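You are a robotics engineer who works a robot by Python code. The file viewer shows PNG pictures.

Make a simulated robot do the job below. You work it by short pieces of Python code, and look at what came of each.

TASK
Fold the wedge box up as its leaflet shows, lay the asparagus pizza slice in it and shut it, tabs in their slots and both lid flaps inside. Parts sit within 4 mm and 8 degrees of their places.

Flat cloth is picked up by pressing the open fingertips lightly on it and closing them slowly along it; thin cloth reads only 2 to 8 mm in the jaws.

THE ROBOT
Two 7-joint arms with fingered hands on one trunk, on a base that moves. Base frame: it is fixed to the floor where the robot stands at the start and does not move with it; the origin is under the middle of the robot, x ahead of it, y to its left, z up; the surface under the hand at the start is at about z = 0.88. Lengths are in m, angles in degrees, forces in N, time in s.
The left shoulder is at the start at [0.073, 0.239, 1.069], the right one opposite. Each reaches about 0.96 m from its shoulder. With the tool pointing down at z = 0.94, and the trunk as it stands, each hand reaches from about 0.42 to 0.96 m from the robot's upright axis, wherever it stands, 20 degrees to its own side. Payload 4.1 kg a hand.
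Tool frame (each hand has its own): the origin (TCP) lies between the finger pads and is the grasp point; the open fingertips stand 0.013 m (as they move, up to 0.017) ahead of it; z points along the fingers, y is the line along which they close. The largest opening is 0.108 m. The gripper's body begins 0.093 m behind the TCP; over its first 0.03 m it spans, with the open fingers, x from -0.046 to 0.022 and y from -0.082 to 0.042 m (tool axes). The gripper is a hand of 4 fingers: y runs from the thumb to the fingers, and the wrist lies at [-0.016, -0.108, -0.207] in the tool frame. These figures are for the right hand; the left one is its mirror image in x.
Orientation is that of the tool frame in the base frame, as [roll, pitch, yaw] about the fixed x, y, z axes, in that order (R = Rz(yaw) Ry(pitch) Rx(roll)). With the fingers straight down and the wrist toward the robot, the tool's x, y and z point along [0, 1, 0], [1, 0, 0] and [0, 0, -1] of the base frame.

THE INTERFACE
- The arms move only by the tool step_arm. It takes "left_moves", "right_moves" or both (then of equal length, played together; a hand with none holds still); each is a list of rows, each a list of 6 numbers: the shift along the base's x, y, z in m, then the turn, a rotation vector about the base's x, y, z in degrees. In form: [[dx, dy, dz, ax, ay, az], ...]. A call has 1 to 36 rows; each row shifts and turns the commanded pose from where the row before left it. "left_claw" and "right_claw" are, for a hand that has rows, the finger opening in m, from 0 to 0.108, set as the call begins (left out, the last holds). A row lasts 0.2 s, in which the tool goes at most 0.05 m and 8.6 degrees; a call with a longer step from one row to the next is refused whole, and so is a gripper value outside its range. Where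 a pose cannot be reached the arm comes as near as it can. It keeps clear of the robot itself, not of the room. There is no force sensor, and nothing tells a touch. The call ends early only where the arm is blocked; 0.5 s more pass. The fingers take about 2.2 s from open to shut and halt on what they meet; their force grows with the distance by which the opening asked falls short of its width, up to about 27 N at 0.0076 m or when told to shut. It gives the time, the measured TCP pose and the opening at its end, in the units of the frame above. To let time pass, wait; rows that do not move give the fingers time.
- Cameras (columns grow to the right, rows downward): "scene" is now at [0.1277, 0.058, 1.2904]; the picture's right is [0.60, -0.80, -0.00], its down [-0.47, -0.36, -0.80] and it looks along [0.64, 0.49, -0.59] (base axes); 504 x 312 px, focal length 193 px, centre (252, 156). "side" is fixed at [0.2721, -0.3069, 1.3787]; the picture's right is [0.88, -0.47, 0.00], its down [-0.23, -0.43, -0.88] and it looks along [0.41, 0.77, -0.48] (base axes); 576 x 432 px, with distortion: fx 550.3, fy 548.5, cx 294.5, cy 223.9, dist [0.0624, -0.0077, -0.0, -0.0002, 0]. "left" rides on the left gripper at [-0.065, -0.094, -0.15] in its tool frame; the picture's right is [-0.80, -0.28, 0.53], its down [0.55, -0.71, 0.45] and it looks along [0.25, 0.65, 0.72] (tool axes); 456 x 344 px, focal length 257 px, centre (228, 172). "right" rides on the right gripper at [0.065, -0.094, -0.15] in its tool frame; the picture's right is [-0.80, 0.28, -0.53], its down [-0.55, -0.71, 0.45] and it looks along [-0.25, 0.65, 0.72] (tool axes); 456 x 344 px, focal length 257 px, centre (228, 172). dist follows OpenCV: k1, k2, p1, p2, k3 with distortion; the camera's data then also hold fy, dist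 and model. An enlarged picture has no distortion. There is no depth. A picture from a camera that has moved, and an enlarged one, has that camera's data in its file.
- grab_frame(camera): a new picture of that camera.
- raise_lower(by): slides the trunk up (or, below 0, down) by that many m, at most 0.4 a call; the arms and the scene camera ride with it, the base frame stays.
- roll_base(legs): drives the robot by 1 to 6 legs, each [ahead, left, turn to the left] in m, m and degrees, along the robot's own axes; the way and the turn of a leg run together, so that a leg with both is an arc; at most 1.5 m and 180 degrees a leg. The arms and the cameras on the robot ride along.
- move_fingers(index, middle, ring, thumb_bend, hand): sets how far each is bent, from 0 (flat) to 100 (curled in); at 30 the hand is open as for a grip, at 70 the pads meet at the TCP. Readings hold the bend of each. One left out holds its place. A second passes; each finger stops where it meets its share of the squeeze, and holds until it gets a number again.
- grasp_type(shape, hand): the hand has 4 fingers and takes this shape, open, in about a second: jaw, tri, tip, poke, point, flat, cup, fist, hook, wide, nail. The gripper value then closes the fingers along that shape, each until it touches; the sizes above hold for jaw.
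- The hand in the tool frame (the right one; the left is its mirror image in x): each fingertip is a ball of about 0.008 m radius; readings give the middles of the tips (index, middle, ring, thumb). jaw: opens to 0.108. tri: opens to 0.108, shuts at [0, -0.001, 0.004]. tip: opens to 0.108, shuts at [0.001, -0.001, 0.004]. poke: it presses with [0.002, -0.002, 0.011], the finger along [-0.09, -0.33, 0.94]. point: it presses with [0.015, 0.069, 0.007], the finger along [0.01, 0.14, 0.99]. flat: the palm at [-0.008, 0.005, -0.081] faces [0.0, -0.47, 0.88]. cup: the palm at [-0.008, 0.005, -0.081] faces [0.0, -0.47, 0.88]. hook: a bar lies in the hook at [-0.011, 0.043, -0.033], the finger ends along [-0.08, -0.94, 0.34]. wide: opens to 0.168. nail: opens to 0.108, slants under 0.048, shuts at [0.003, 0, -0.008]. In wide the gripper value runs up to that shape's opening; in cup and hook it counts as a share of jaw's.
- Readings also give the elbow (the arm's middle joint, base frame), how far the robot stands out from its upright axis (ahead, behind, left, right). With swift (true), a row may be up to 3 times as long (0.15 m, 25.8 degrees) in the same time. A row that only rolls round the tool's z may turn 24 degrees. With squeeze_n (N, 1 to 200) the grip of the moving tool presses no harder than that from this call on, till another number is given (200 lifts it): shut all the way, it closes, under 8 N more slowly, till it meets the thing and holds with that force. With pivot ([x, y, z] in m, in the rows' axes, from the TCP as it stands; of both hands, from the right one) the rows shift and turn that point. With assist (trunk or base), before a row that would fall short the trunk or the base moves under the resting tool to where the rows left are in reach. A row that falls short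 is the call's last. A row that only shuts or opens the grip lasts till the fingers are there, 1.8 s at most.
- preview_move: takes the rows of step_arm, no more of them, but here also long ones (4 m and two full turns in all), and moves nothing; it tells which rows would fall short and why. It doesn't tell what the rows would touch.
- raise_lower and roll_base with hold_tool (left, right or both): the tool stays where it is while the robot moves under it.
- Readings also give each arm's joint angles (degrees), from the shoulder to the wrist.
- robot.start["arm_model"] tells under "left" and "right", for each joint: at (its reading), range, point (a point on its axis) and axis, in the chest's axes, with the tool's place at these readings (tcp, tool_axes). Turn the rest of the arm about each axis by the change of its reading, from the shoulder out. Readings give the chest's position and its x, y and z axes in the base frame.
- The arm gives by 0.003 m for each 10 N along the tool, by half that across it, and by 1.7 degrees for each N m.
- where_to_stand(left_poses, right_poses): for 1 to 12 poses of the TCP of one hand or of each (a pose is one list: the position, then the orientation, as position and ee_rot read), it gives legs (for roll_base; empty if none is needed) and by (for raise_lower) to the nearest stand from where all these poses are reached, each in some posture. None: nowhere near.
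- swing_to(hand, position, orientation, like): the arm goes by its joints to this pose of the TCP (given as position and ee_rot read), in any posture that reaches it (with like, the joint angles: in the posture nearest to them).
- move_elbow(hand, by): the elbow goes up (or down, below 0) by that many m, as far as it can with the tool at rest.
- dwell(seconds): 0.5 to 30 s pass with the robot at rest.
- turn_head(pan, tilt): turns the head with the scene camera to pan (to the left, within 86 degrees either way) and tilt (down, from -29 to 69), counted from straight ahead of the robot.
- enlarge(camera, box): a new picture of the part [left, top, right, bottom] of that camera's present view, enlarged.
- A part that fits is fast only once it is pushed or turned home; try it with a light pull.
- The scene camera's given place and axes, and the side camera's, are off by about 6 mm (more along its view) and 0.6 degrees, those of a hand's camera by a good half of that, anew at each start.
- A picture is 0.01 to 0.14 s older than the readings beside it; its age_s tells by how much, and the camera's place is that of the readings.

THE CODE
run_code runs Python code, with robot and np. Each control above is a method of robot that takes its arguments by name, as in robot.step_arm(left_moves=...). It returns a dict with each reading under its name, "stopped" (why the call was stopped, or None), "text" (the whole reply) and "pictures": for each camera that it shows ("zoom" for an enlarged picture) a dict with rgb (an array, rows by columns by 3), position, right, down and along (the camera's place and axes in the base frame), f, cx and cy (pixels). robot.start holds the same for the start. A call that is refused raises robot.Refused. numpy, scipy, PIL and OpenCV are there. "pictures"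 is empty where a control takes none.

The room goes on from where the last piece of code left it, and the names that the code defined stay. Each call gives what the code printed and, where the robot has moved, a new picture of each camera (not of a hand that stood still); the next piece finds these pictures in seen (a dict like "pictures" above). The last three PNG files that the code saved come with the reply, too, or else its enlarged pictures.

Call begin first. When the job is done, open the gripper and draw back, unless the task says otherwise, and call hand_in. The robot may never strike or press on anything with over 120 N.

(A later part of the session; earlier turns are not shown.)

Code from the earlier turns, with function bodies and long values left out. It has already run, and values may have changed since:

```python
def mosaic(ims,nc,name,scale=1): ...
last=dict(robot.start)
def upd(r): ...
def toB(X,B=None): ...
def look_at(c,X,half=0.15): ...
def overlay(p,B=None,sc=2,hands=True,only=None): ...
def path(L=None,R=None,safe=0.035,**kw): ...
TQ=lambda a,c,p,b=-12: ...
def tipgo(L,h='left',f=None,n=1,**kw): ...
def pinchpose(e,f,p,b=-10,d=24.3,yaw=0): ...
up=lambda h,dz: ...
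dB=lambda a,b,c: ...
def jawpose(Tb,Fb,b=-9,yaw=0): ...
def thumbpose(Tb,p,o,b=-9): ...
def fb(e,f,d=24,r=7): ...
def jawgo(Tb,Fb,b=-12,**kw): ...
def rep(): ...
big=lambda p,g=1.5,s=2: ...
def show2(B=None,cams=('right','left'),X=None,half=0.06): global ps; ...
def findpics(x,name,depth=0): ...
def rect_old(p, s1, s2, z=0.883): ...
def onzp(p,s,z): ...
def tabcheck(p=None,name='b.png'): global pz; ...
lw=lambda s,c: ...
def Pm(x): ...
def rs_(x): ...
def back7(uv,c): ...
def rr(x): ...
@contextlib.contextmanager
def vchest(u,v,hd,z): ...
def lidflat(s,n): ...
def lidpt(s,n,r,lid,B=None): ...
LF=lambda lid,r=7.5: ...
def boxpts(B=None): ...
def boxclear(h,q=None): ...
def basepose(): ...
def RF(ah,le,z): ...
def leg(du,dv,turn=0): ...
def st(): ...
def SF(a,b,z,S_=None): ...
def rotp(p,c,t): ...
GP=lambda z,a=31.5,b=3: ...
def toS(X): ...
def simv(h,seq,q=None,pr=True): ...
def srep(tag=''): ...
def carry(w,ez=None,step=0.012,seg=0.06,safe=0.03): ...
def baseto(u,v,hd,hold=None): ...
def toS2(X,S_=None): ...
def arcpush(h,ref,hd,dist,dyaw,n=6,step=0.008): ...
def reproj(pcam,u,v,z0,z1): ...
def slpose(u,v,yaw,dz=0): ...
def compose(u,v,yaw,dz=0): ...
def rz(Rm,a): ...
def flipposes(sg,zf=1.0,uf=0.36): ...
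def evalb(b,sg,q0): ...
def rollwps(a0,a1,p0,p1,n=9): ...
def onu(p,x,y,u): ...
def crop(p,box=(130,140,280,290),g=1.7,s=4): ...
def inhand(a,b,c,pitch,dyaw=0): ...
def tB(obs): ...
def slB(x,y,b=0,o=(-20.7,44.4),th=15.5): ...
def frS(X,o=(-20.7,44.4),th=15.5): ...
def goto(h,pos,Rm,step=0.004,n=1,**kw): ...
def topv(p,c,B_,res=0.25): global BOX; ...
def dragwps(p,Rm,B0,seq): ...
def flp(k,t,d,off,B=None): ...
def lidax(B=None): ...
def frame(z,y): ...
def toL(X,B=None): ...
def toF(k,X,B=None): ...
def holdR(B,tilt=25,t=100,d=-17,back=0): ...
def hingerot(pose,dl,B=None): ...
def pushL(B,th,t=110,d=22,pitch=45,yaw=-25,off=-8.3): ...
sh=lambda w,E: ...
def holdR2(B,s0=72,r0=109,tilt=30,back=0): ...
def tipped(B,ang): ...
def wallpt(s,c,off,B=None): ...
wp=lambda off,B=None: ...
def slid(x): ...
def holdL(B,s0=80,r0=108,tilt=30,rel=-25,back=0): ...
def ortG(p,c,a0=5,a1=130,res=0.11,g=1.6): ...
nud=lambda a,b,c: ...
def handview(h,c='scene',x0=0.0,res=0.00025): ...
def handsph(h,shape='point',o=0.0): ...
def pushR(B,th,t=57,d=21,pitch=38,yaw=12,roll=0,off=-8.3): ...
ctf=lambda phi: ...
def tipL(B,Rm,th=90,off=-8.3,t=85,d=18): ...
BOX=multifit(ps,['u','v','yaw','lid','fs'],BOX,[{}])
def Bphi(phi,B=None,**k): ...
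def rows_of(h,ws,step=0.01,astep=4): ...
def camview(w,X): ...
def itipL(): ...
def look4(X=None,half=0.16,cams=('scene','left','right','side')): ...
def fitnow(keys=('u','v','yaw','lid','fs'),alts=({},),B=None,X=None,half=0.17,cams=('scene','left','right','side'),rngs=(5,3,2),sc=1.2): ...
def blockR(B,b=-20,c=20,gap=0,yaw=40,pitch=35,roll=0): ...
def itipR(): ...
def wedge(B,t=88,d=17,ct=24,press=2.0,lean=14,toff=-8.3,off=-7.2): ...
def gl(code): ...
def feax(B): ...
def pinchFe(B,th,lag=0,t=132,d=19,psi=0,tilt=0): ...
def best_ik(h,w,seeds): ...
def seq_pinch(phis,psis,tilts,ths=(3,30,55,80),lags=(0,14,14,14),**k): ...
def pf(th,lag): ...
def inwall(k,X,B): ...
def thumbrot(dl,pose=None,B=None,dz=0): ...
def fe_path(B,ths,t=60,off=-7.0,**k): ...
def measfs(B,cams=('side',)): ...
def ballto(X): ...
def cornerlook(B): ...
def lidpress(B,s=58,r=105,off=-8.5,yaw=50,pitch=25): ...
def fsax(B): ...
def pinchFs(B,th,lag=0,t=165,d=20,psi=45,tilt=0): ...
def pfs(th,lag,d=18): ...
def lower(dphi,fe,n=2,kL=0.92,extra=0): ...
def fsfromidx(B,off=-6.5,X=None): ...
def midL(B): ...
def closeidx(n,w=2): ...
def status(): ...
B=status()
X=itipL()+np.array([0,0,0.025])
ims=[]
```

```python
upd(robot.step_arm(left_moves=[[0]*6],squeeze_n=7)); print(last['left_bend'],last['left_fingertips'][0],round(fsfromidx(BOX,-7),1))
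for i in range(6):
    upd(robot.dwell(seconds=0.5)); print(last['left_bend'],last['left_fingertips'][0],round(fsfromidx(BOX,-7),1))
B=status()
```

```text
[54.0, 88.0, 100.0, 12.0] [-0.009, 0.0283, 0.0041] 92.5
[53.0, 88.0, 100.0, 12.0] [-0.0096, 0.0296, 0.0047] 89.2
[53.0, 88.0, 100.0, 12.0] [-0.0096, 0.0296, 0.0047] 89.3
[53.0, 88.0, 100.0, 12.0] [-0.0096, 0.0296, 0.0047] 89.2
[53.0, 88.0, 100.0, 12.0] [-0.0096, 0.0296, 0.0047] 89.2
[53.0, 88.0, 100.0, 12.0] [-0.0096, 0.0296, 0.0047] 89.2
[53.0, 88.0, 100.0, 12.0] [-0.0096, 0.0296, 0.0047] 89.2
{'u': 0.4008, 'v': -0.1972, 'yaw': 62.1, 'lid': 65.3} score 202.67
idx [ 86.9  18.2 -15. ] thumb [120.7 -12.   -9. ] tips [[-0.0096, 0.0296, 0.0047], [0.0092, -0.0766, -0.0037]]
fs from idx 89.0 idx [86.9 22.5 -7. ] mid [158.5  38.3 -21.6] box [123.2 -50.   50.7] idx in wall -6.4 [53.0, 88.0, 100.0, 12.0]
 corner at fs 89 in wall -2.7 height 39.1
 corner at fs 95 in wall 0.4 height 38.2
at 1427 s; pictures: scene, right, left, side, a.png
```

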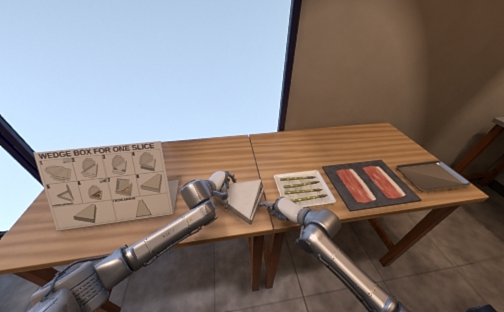

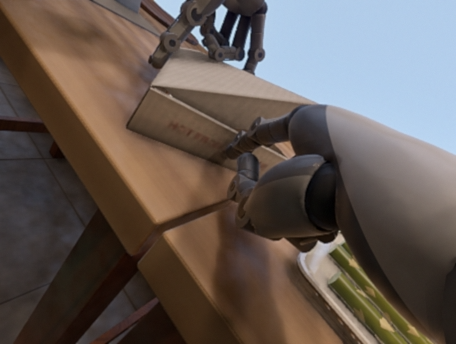

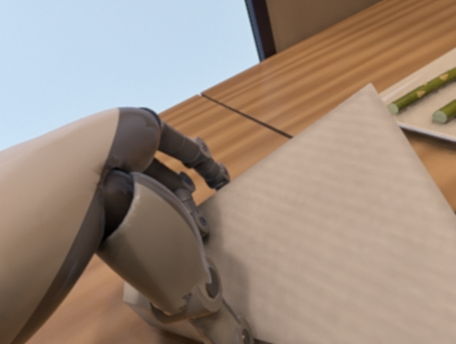

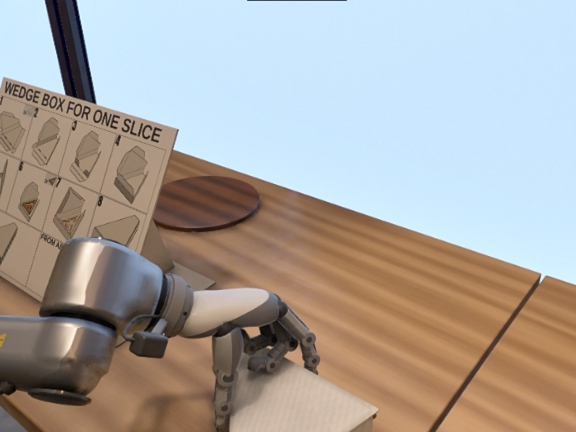

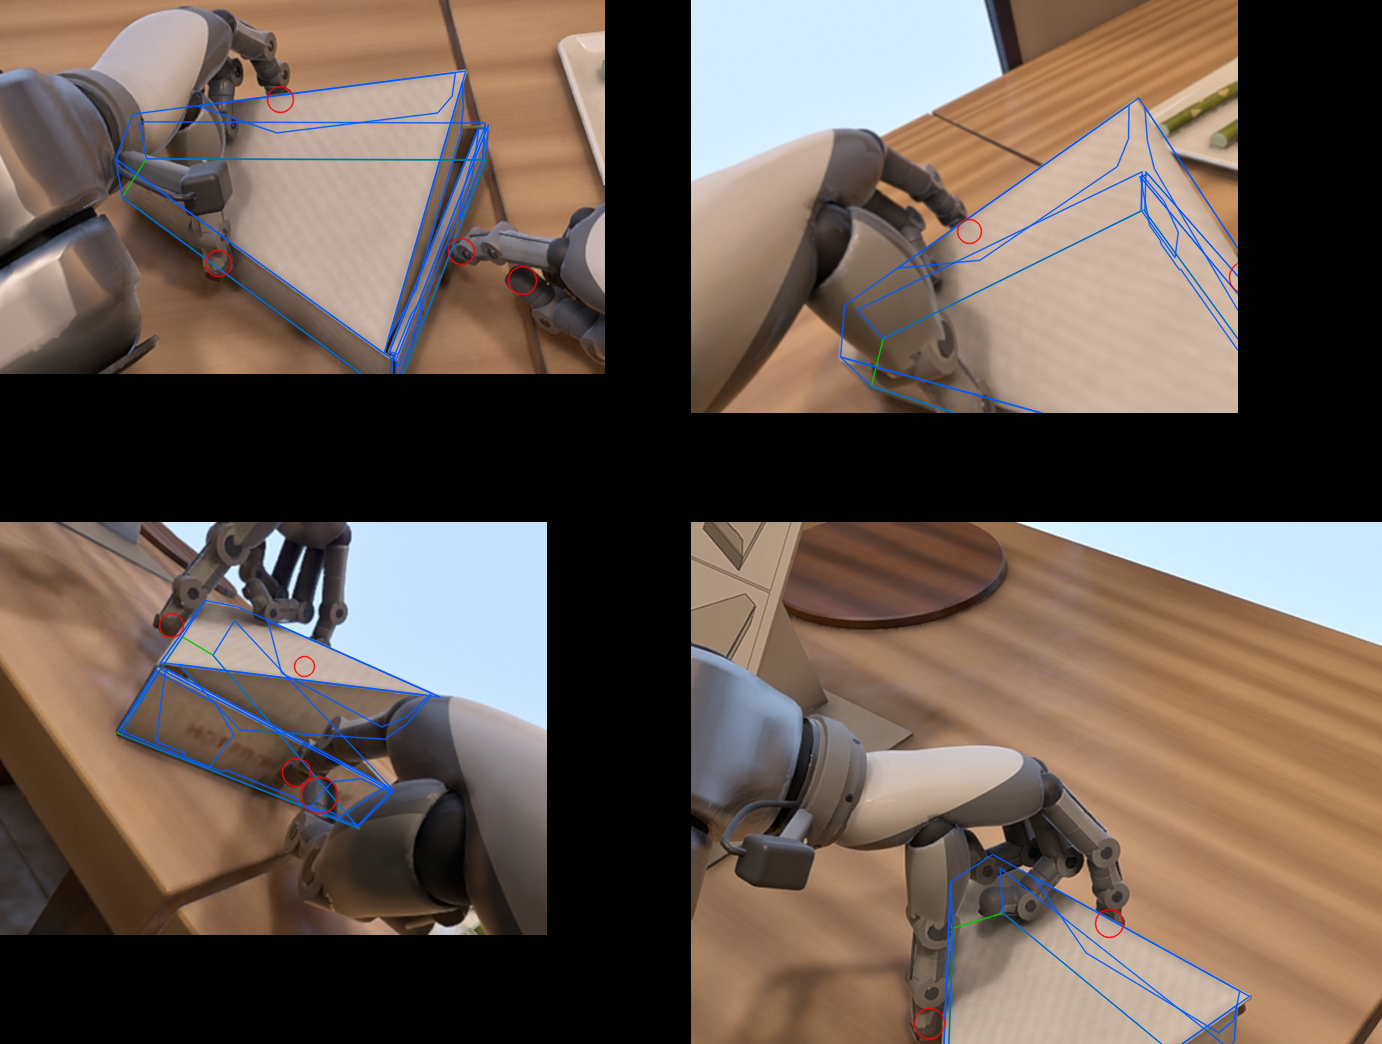

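```python
BOX.update({k:B[k] for k in('u','v','yaw','lid','fs')})
p0=look_at('side',flp('fs',195,15,0,BOX),0.03)
ims=[p0['rgb']]+[overlay(p0,dict(BOX,fs=a),sc=1.0,hands=False) for a in (85,92)]
upd(robot.step_arm(left_moves=[[0]*6],squeeze_n=10)); 
upd(robot.move_fingers(hand='left',index=57)); print(last['left_bend'],last['left_fingertips'][0],round(fsfromidx(BOX,-7),1))
for i in range(5):
    upd(robot.dwell(seconds=0.5)); print(last['left_bend'],last['left_fingertips'][0],round(fsfromidx(BOX,-7),1))
B=status()
p1=look_at('side',flp('fs',195,15,0,BOX),0.03)
ims+=[p1['rgb']]+[overlay(p1,dict(B,fs=a),sc=1.0,hands=False) for a in (95,102)]
mosaic(ims,3,'b.png')
```

```text
[55.0, 88.0, 100.0, 12.0] [-0.0091, 0.0266, 0.005] 96.3
[55.0, 88.0, 100.0, 12.0] [-0.0091, 0.0266, 0.005] 96.4
[55.0, 88.0, 100.0, 12.0] [-0.0091, 0.0266, 0.005] 96.3
[55.0, 88.0, 100.0, 12.0] [-0.0091, 0.0266, 0.005] 96.3
[55.0, 88.0, 100.0, 12.0] [-0.0091, 0.0266, 0.005] 96.3
[55.0, 88.0, 100.0, 12.0] [-0.0091, 0.0266, 0.005] 96.3
{'u': 0.4008, 'v': -0.1971, 'yaw': 62.2, 'lid': 65.5} score 204.52
idx [86.2 22.3 -4.3] thumb [120.7 -11.9  -8.8] tips [[-0.0091, 0.0266, 0.005], [0.0092, -0.0766, -0.0037]]
fs from idx 96.2 idx [86.2 21.6 -7. ] mid [159.3  37.  -20.5] box [122.8 -47.3  49.6] idx in wall -3.8 [55.0, 88.0, 100.0, 12.0]
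 corner at fs 96 in wall 1.0 height 37.8
 corner at fs 95 in wall 0.4 height 38.0
at 1431 s; pictures: scene, side, a.png, b.png
```

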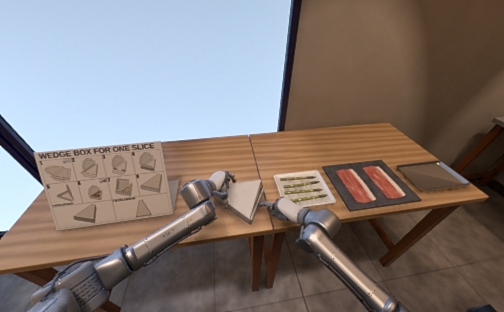

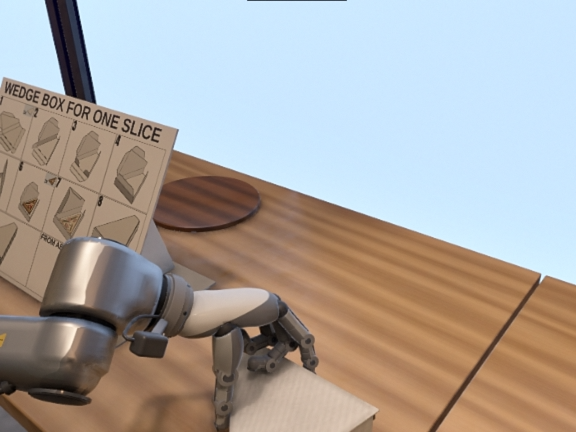

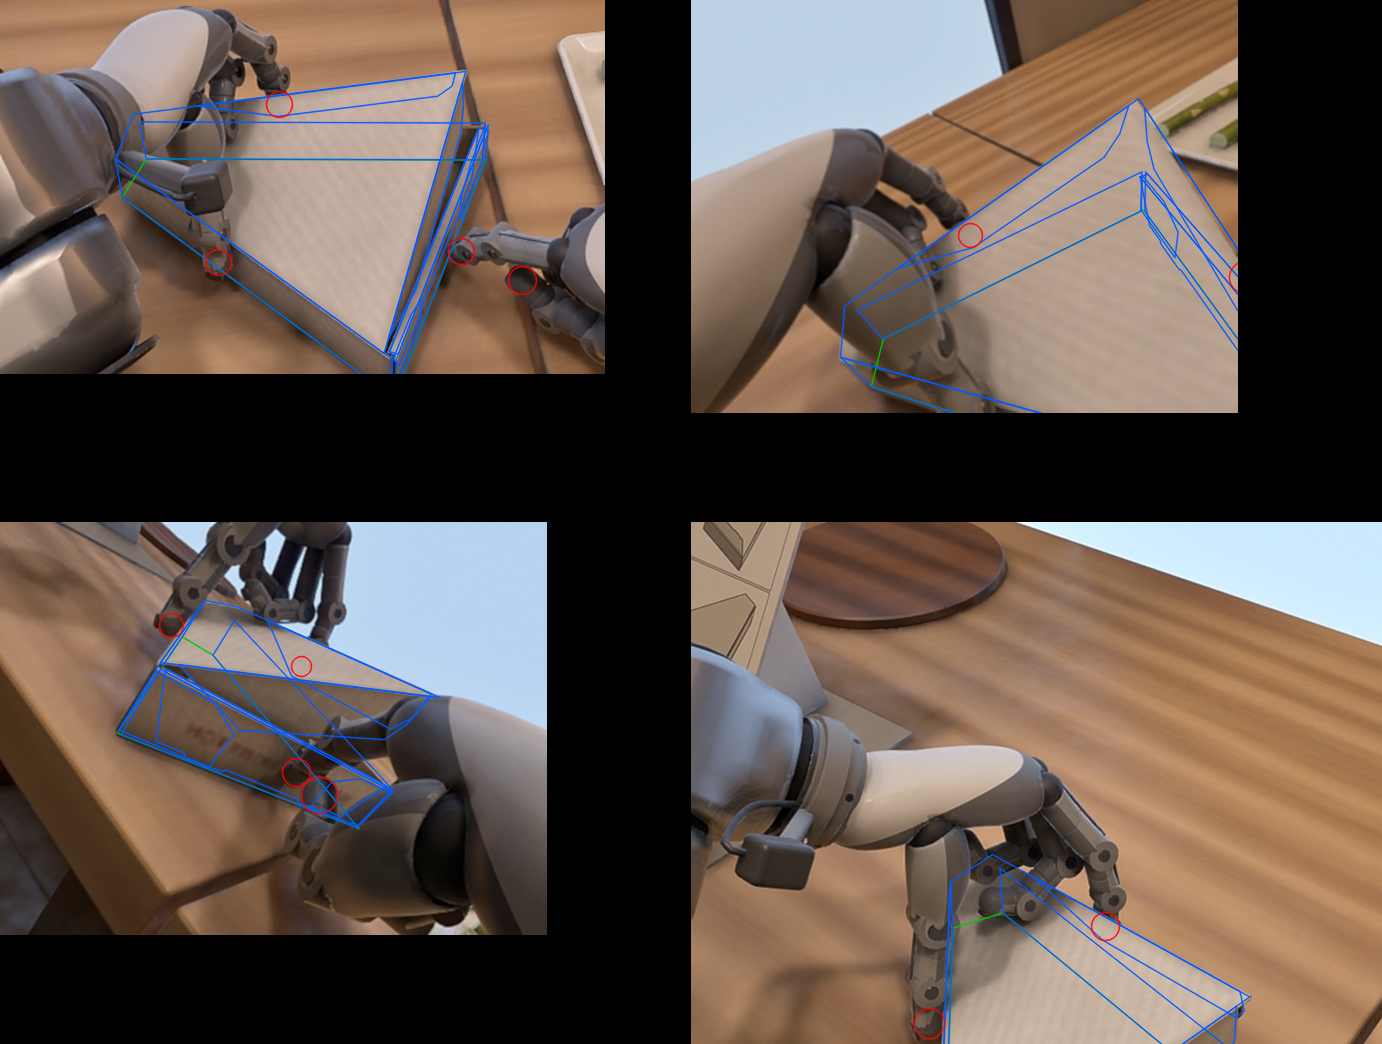

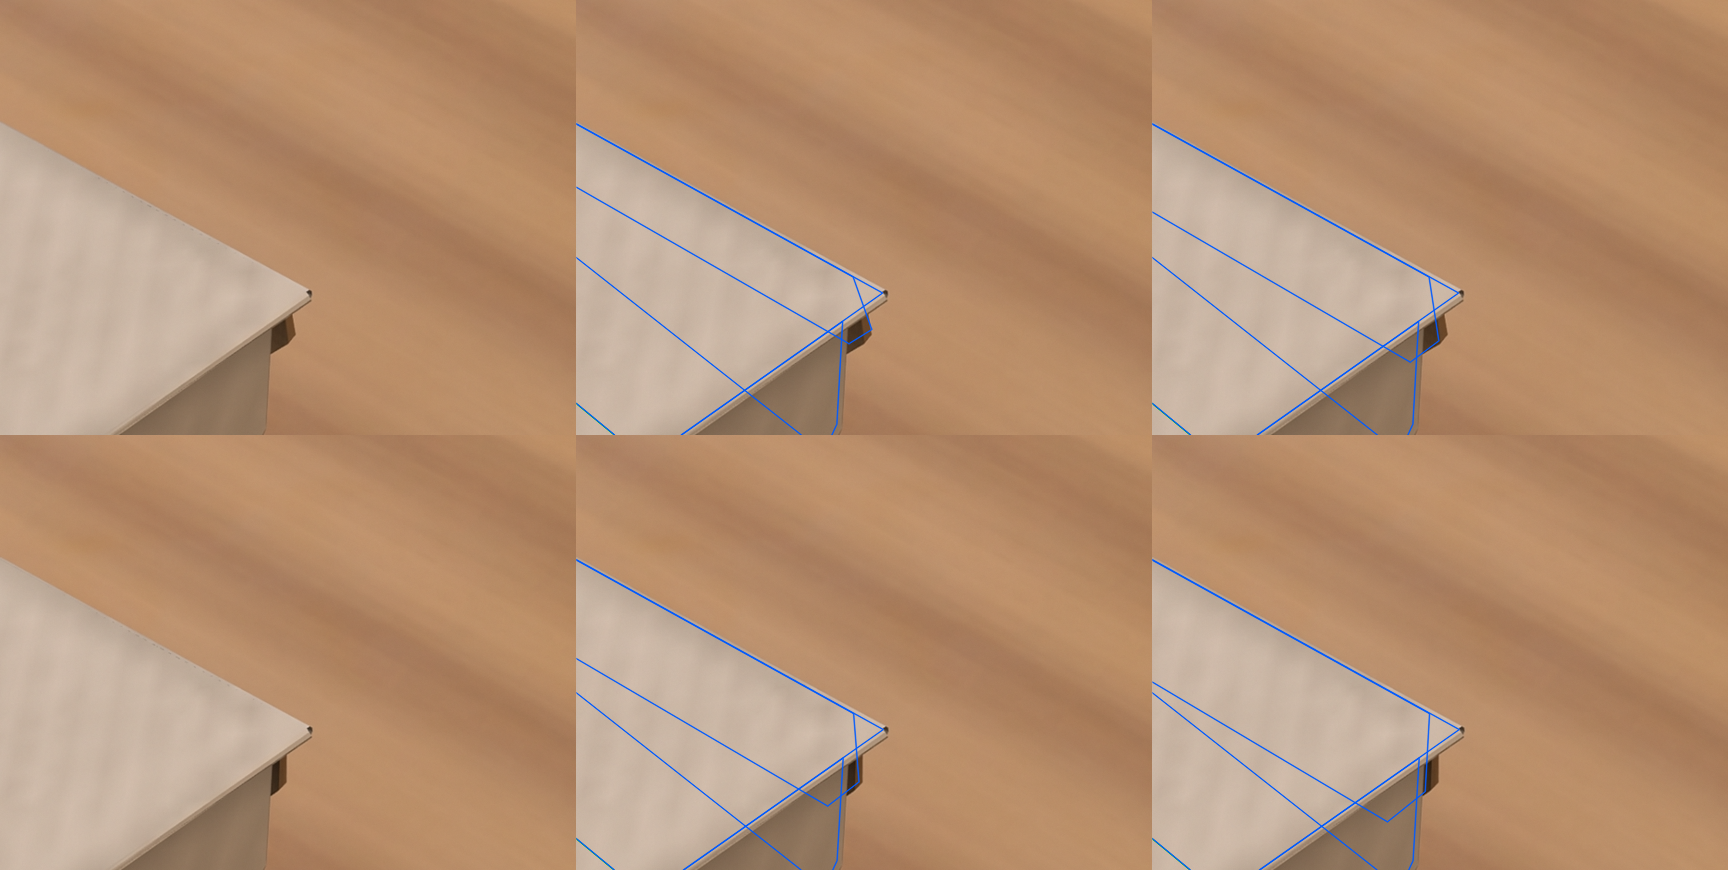

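```python
BOX.update({k:B[k] for k in('u','v','yaw','lid','fs')})
upd(robot.step_arm(left_moves=[[0]*6],squeeze_n=12)); 
upd(robot.move_fingers(hand='left',index=58)); print(last['left_bend'],last['left_fingertips'][0],round(fsfromidx(BOX,-7),1))
for i in range(3):
    upd(robot.dwell(seconds=0.5)); print(last['left_bend'],last['left_fingertips'][0],round(fsfromidx(BOX,-7),1))
B=status()
p1=look_at('side',flp('fs',195,15,0,BOX),0.03)
ims=[p1['rgb']]+[overlay(p1,dict(B,fs=a),sc=1.0,hands=False) for a in (98,105)]
mosaic(ims,3,'b.png')
```

```text
[54.0, 88.0, 100.0, 12.0] [-0.0071, 0.0303, 0.0038] 87.0
[56.0, 88.0, 100.0, 12.0] [-0.0086, 0.0268, 0.0043] 95.5
[56.0, 88.0, 100.0, 12.0] [-0.0086, 0.0268, 0.0043] 95.6
[56.0, 88.0, 100.0, 12.0] [-0.0086, 0.0268, 0.0043] 95.6
{'u': 0.4006, 'v': -0.1973, 'yaw': 62.1, 'lid': 65.7} score 199.95
idx [85.4 20.7 -7.3] thumb [120.9 -12.   -8.9] tips [[-0.0086, 0.0268, 0.0043], [0.0092, -0.0766, -0.0037]]
fs from idx 95.3 idx [85.4 20.9 -7. ] mid [159.2  38.2 -21.9] box [123.5 -47.3  50. ] idx in wall -4.0 [56.0, 88.0, 100.0, 12.0]
 corner at fs 95 in wall 0.6 height 37.7
 corner at fs 95 in wall 0.4 height 37.7
at 1435 s; pictures: scene, side, a.png, b.png
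```

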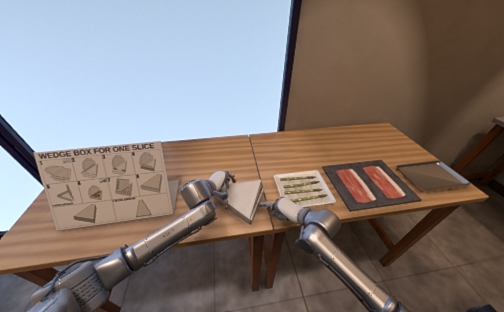

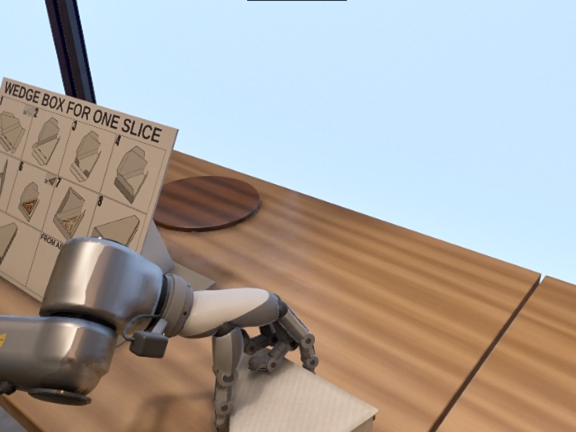

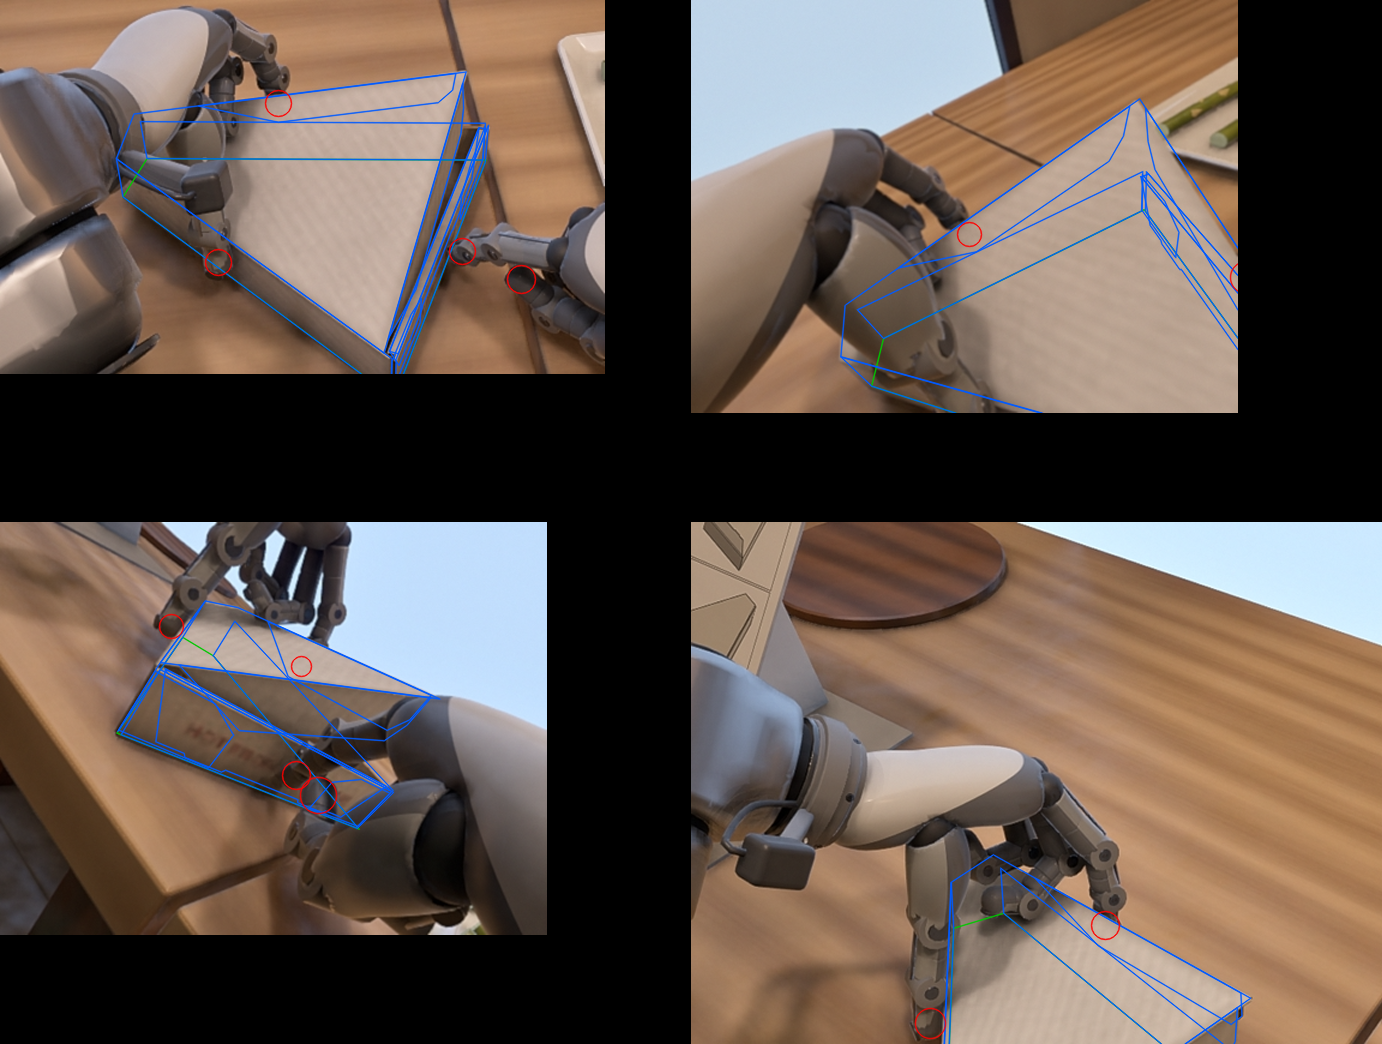

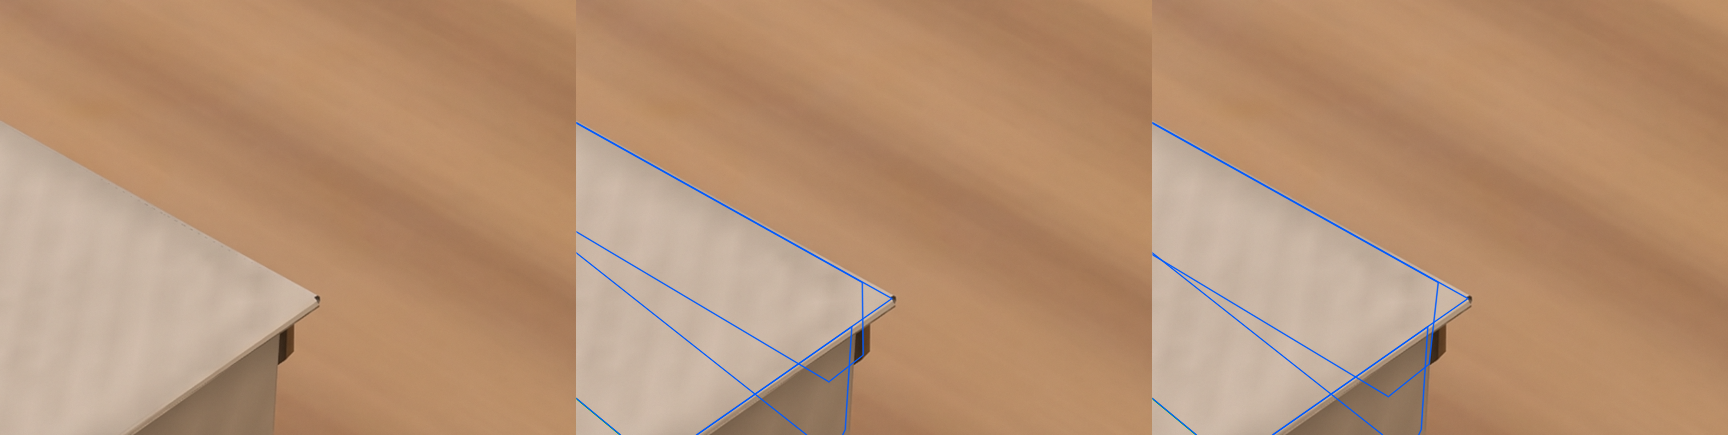

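```python
BOX.update({k:B[k] for k in('u','v','yaw','lid','fs')})
upd(robot.step_arm(left_moves=[[0]*6],squeeze_n=14)); print(last['left_bend'],last['left_fingertips'][0],round(fsfromidx(BOX,-7),1))
upd(robot.move_fingers(hand='left',index=60)); print(last['left_bend'],last['left_fingertips'][0],round(fsfromidx(BOX,-7),1))
for i in range(2):
    upd(robot.dwell(seconds=0.5)); print(last['left_bend'],last['left_fingertips'][0],round(fsfromidx(BOX,-7),1))
if last['left_bend'][0]>60:
    upd(robot.step_arm(left_moves=[[0]*6],squeeze_n=11)); print('eased',last['left_bend'])
B=status()
p1=look_at('side',flp('fs',195,15,0,BOX),0.03)
ims=[p1['rgb']]+[overlay(p1,dict(B,fs=a),sc=1.0,hands=False) for a in (98,105)]
mosaic(ims,3,'b.png')
```

```text
[58.0, 88.0, 100.0, 11.0] [-0.0083, 0.0247, 0.0039] 101.0
[61.0, 88.0, 100.0, 11.0] [-0.0084, 0.0191, 0.004] 116.4
[61.0, 88.0, 100.0, 11.0] [-0.0084, 0.0191, 0.004] 117.0
[61.0, 88.0, 100.0, 11.0] [-0.0084, 0.0191, 0.004] 116.6
eased [57.0, 88.0, 100.0, 11.0]
{'u': 0.4, 'v': -0.1968, 'yaw': 62.4, 'lid': 65.8} score 207.98
idx [85.6 21.9 -5.6] thumb [121.4 -11.9  -7.9] tips [[-0.008, 0.0244, 0.0051], [0.0092, -0.0766, -0.0037]]
fs from idx 99.0 idx [85.6 21.5 -7. ] mid [160.6  39.1 -20.3] box [123.4 -44.9  48.5] idx in wall -2.8 [57.0, 88.0, 100.0, 11.0]
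 corner at fs 99 in wall 2.6 height 37.1
 corner at fs 95 in wall 0.4 height 37.5
at 1438 s; pictures: scene, left, side, a.png, b.png
```

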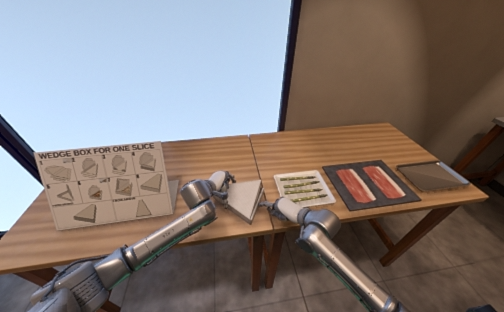

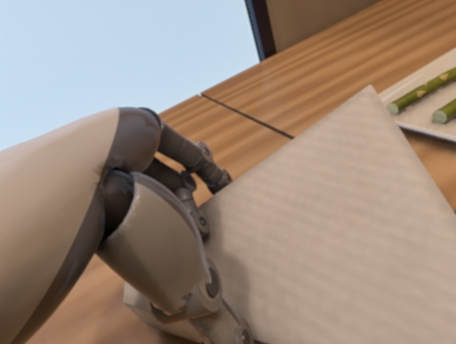

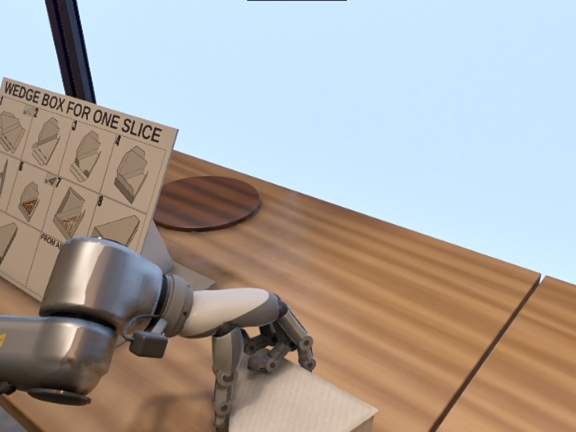

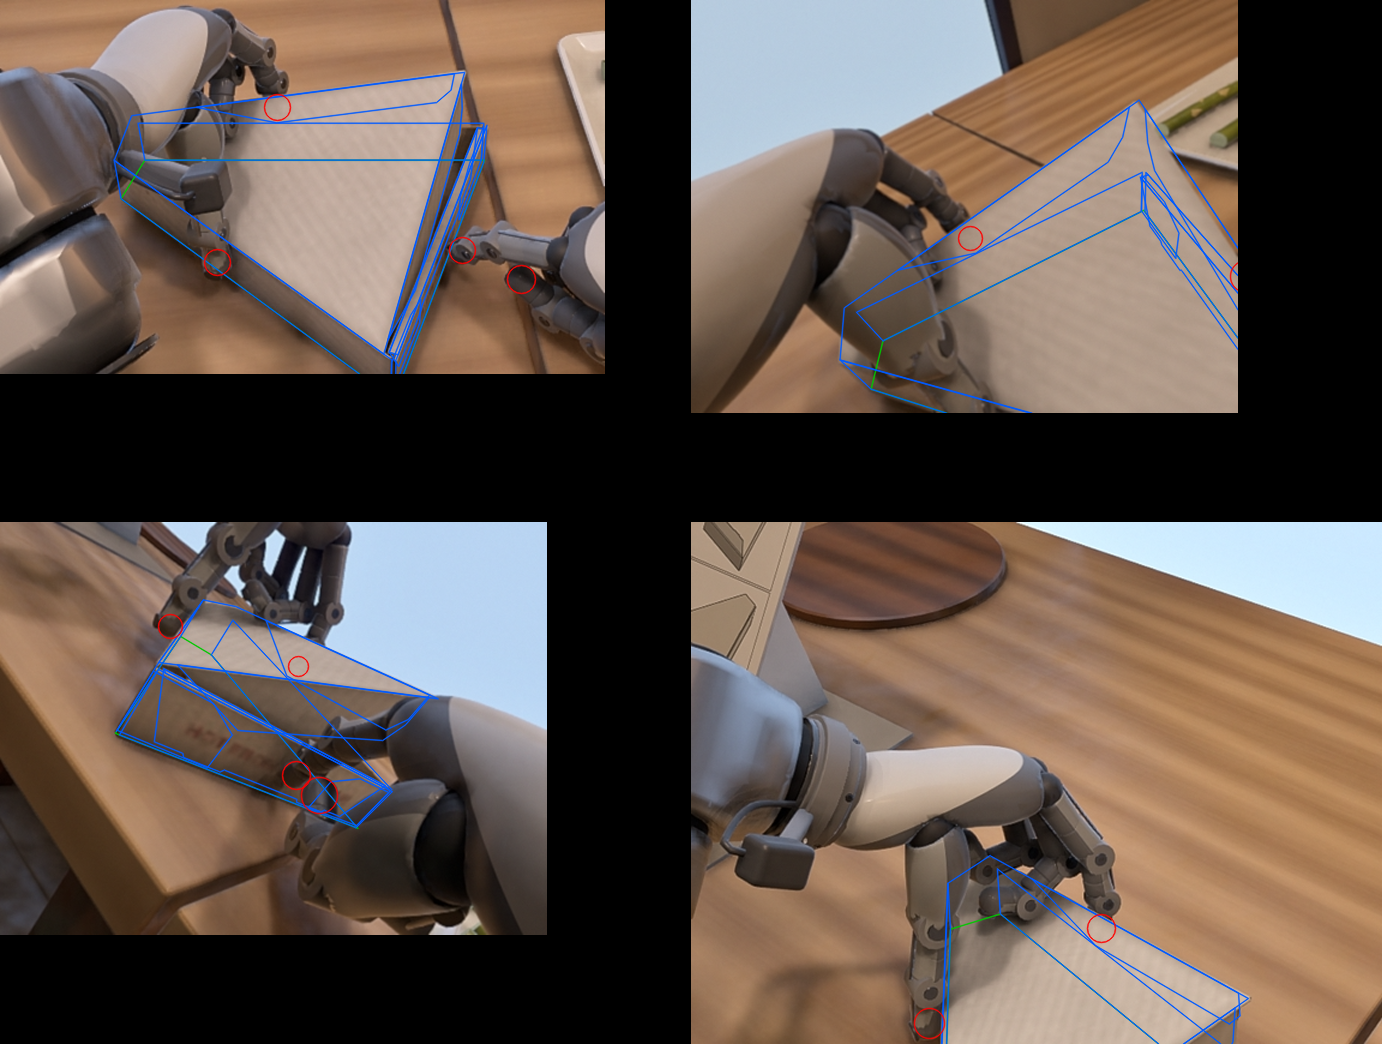

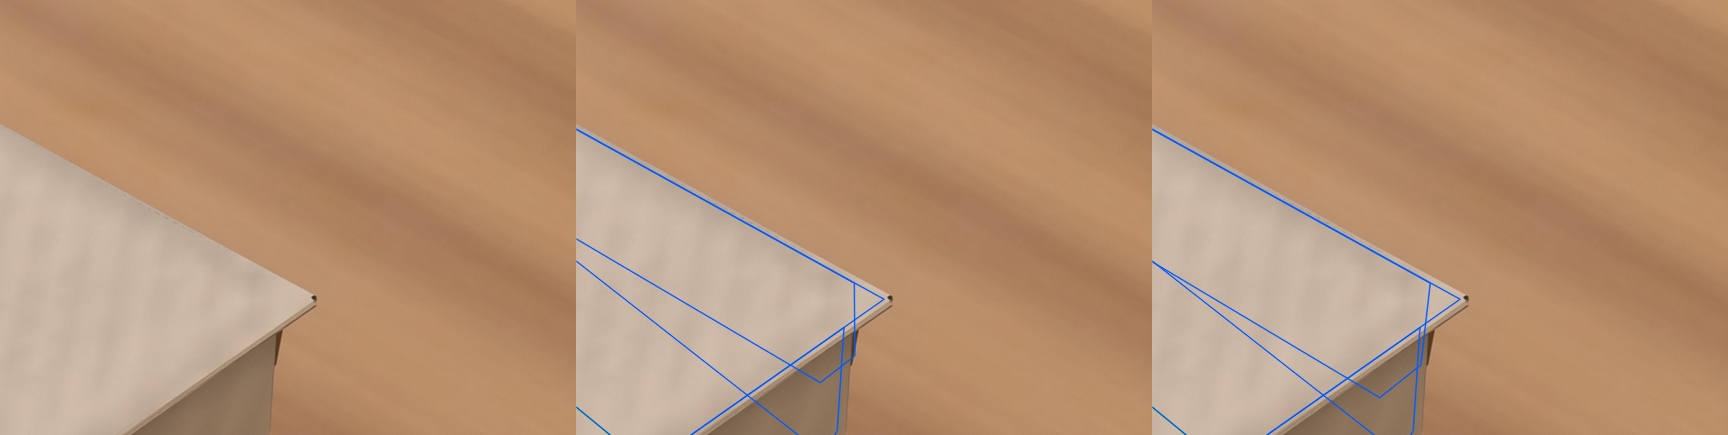

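```python
BOX.update({k:B[k] for k in('u','v','yaw','lid','fs')})
upd(robot.move_fingers(hand='left',middle=84)); print(last['left_bend'],last['left_fingertips'][0],round(fsfromidx(BOX,-7),1))
upd(robot.dwell(seconds=0.7)); print(last['left_bend'],last['left_fingertips'][0],round(fsfromidx(BOX,-7),1))
B=status()
p1=look_at('side',flp('fs',195,15,0,B),0.03)
ims=[p1['rgb']]+[overlay(p1,dict(B,fs=a),sc=1.0,hands=False) for a in (98,105)]
mosaic(ims,3,'b.png')
```

```text
[60.0, 87.0, 100.0, 11.0] [-0.0079, 0.0207, 0.0038] 109.5
[60.0, 87.0, 100.0, 11.0] [-0.0079, 0.0207, 0.0038] 109.5
{'u': 0.3997, 'v': -0.1968, 'yaw': 62.1, 'lid': 66.5} score 211.11
idx [84.5 19.1 -3.1] thumb [121.  -11.7  -8.2] tips [[-0.0079, 0.0207, 0.0038], [0.0092, -0.0766, -0.0037]]
fs from idx 110.9 idx [84.5 18.  -7. ] mid [160.8  38.1 -19.2] box [122.9 -42.4  48.9] idx in wall 1.2 [60.0, 87.0, 100.0, 11.0]
 corner at fs 111 in wall 9.1 height 35.7
 corner at fs 95 in wall 0.4 height 36.5
at 1440 s; pictures: scene, right, side, a.png, b.png
```

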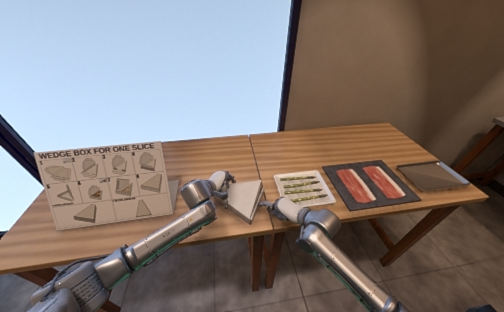

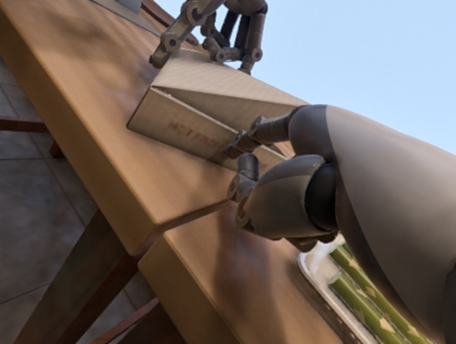

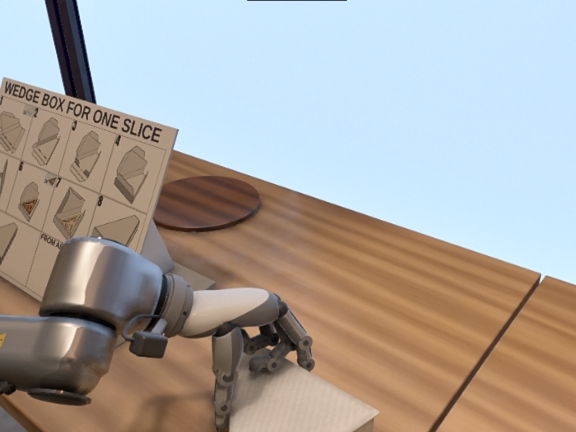

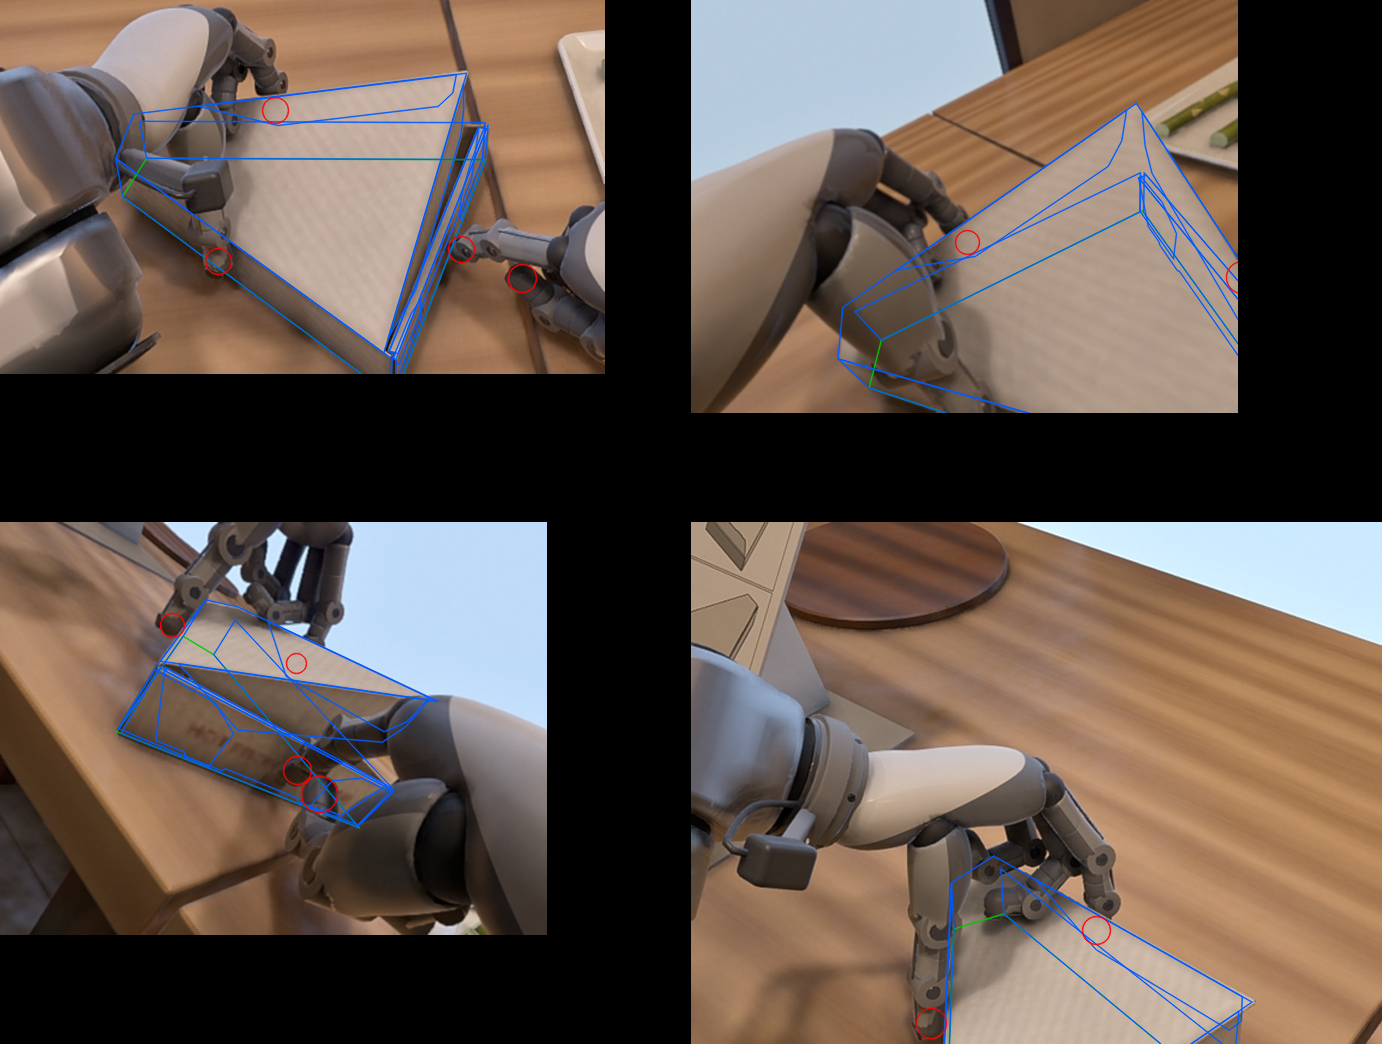

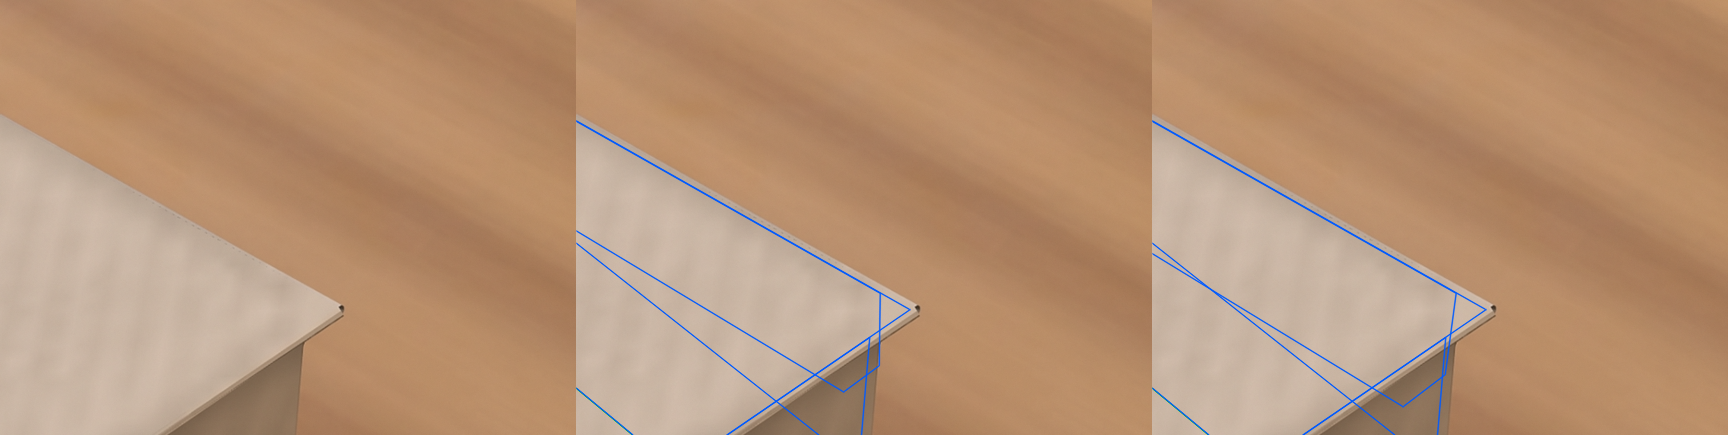

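```python
BOX.update({k:B[k] for k in('u','v','yaw','lid','fs')})
path(L=[thumbrot(2.5)],step=0.003,astep=0.9)
print(last['left_bend'])
upd(robot.dwell(seconds=0.5)); print(last['left_bend'],last['left_fingertips'][0],round(fsfromidx(BOX,-7),1))
B=status()
p1=look_at('side',flp('fs',195,15,0,B),0.03)
ims=[p1['rgb']]+[overlay(p1,dict(B,fs=a),sc=1.0,hands=False) for a in (98,105)]
mosaic(ims,3,'b.png')
```

```text
left at [0.4779 0.0964 0.924 ] err mm [1.1 0.2 0.4] deg [ 0.2 -0.1 -0. ] open 0.0853 elbow [0.001, 0.2835, 1.0833]
[59.0, 86.0, 100.0, 11.0]
[59.0, 86.0, 100.0, 11.0] [-0.0087, 0.0214, 0.0038] 105.1
{'u': 0.3999, 'v': -0.1969, 'yaw': 61.9, 'lid': 70.3} score 200.4
idx [87.1 16.2 -7.8] thumb [119.7 -11.1  -7.2] tips [[-0.0087, 0.0214, 0.0038], [0.0092, -0.0766, -0.0037]]
fs from idx 108.0 idx [87.1 16.6 -7. ] mid [158.8  40.  -18.3] box [121.  -44.8  45.7] idx in wall -0.2 [59.0, 86.0, 100.0, 11.0]
 corner at fs 108 in wall 7.8 height 30.6
 corner at fs 95 in wall 0.7 height 31.0
at 1442 s; pictures: scene, side, a.png, b.png
```

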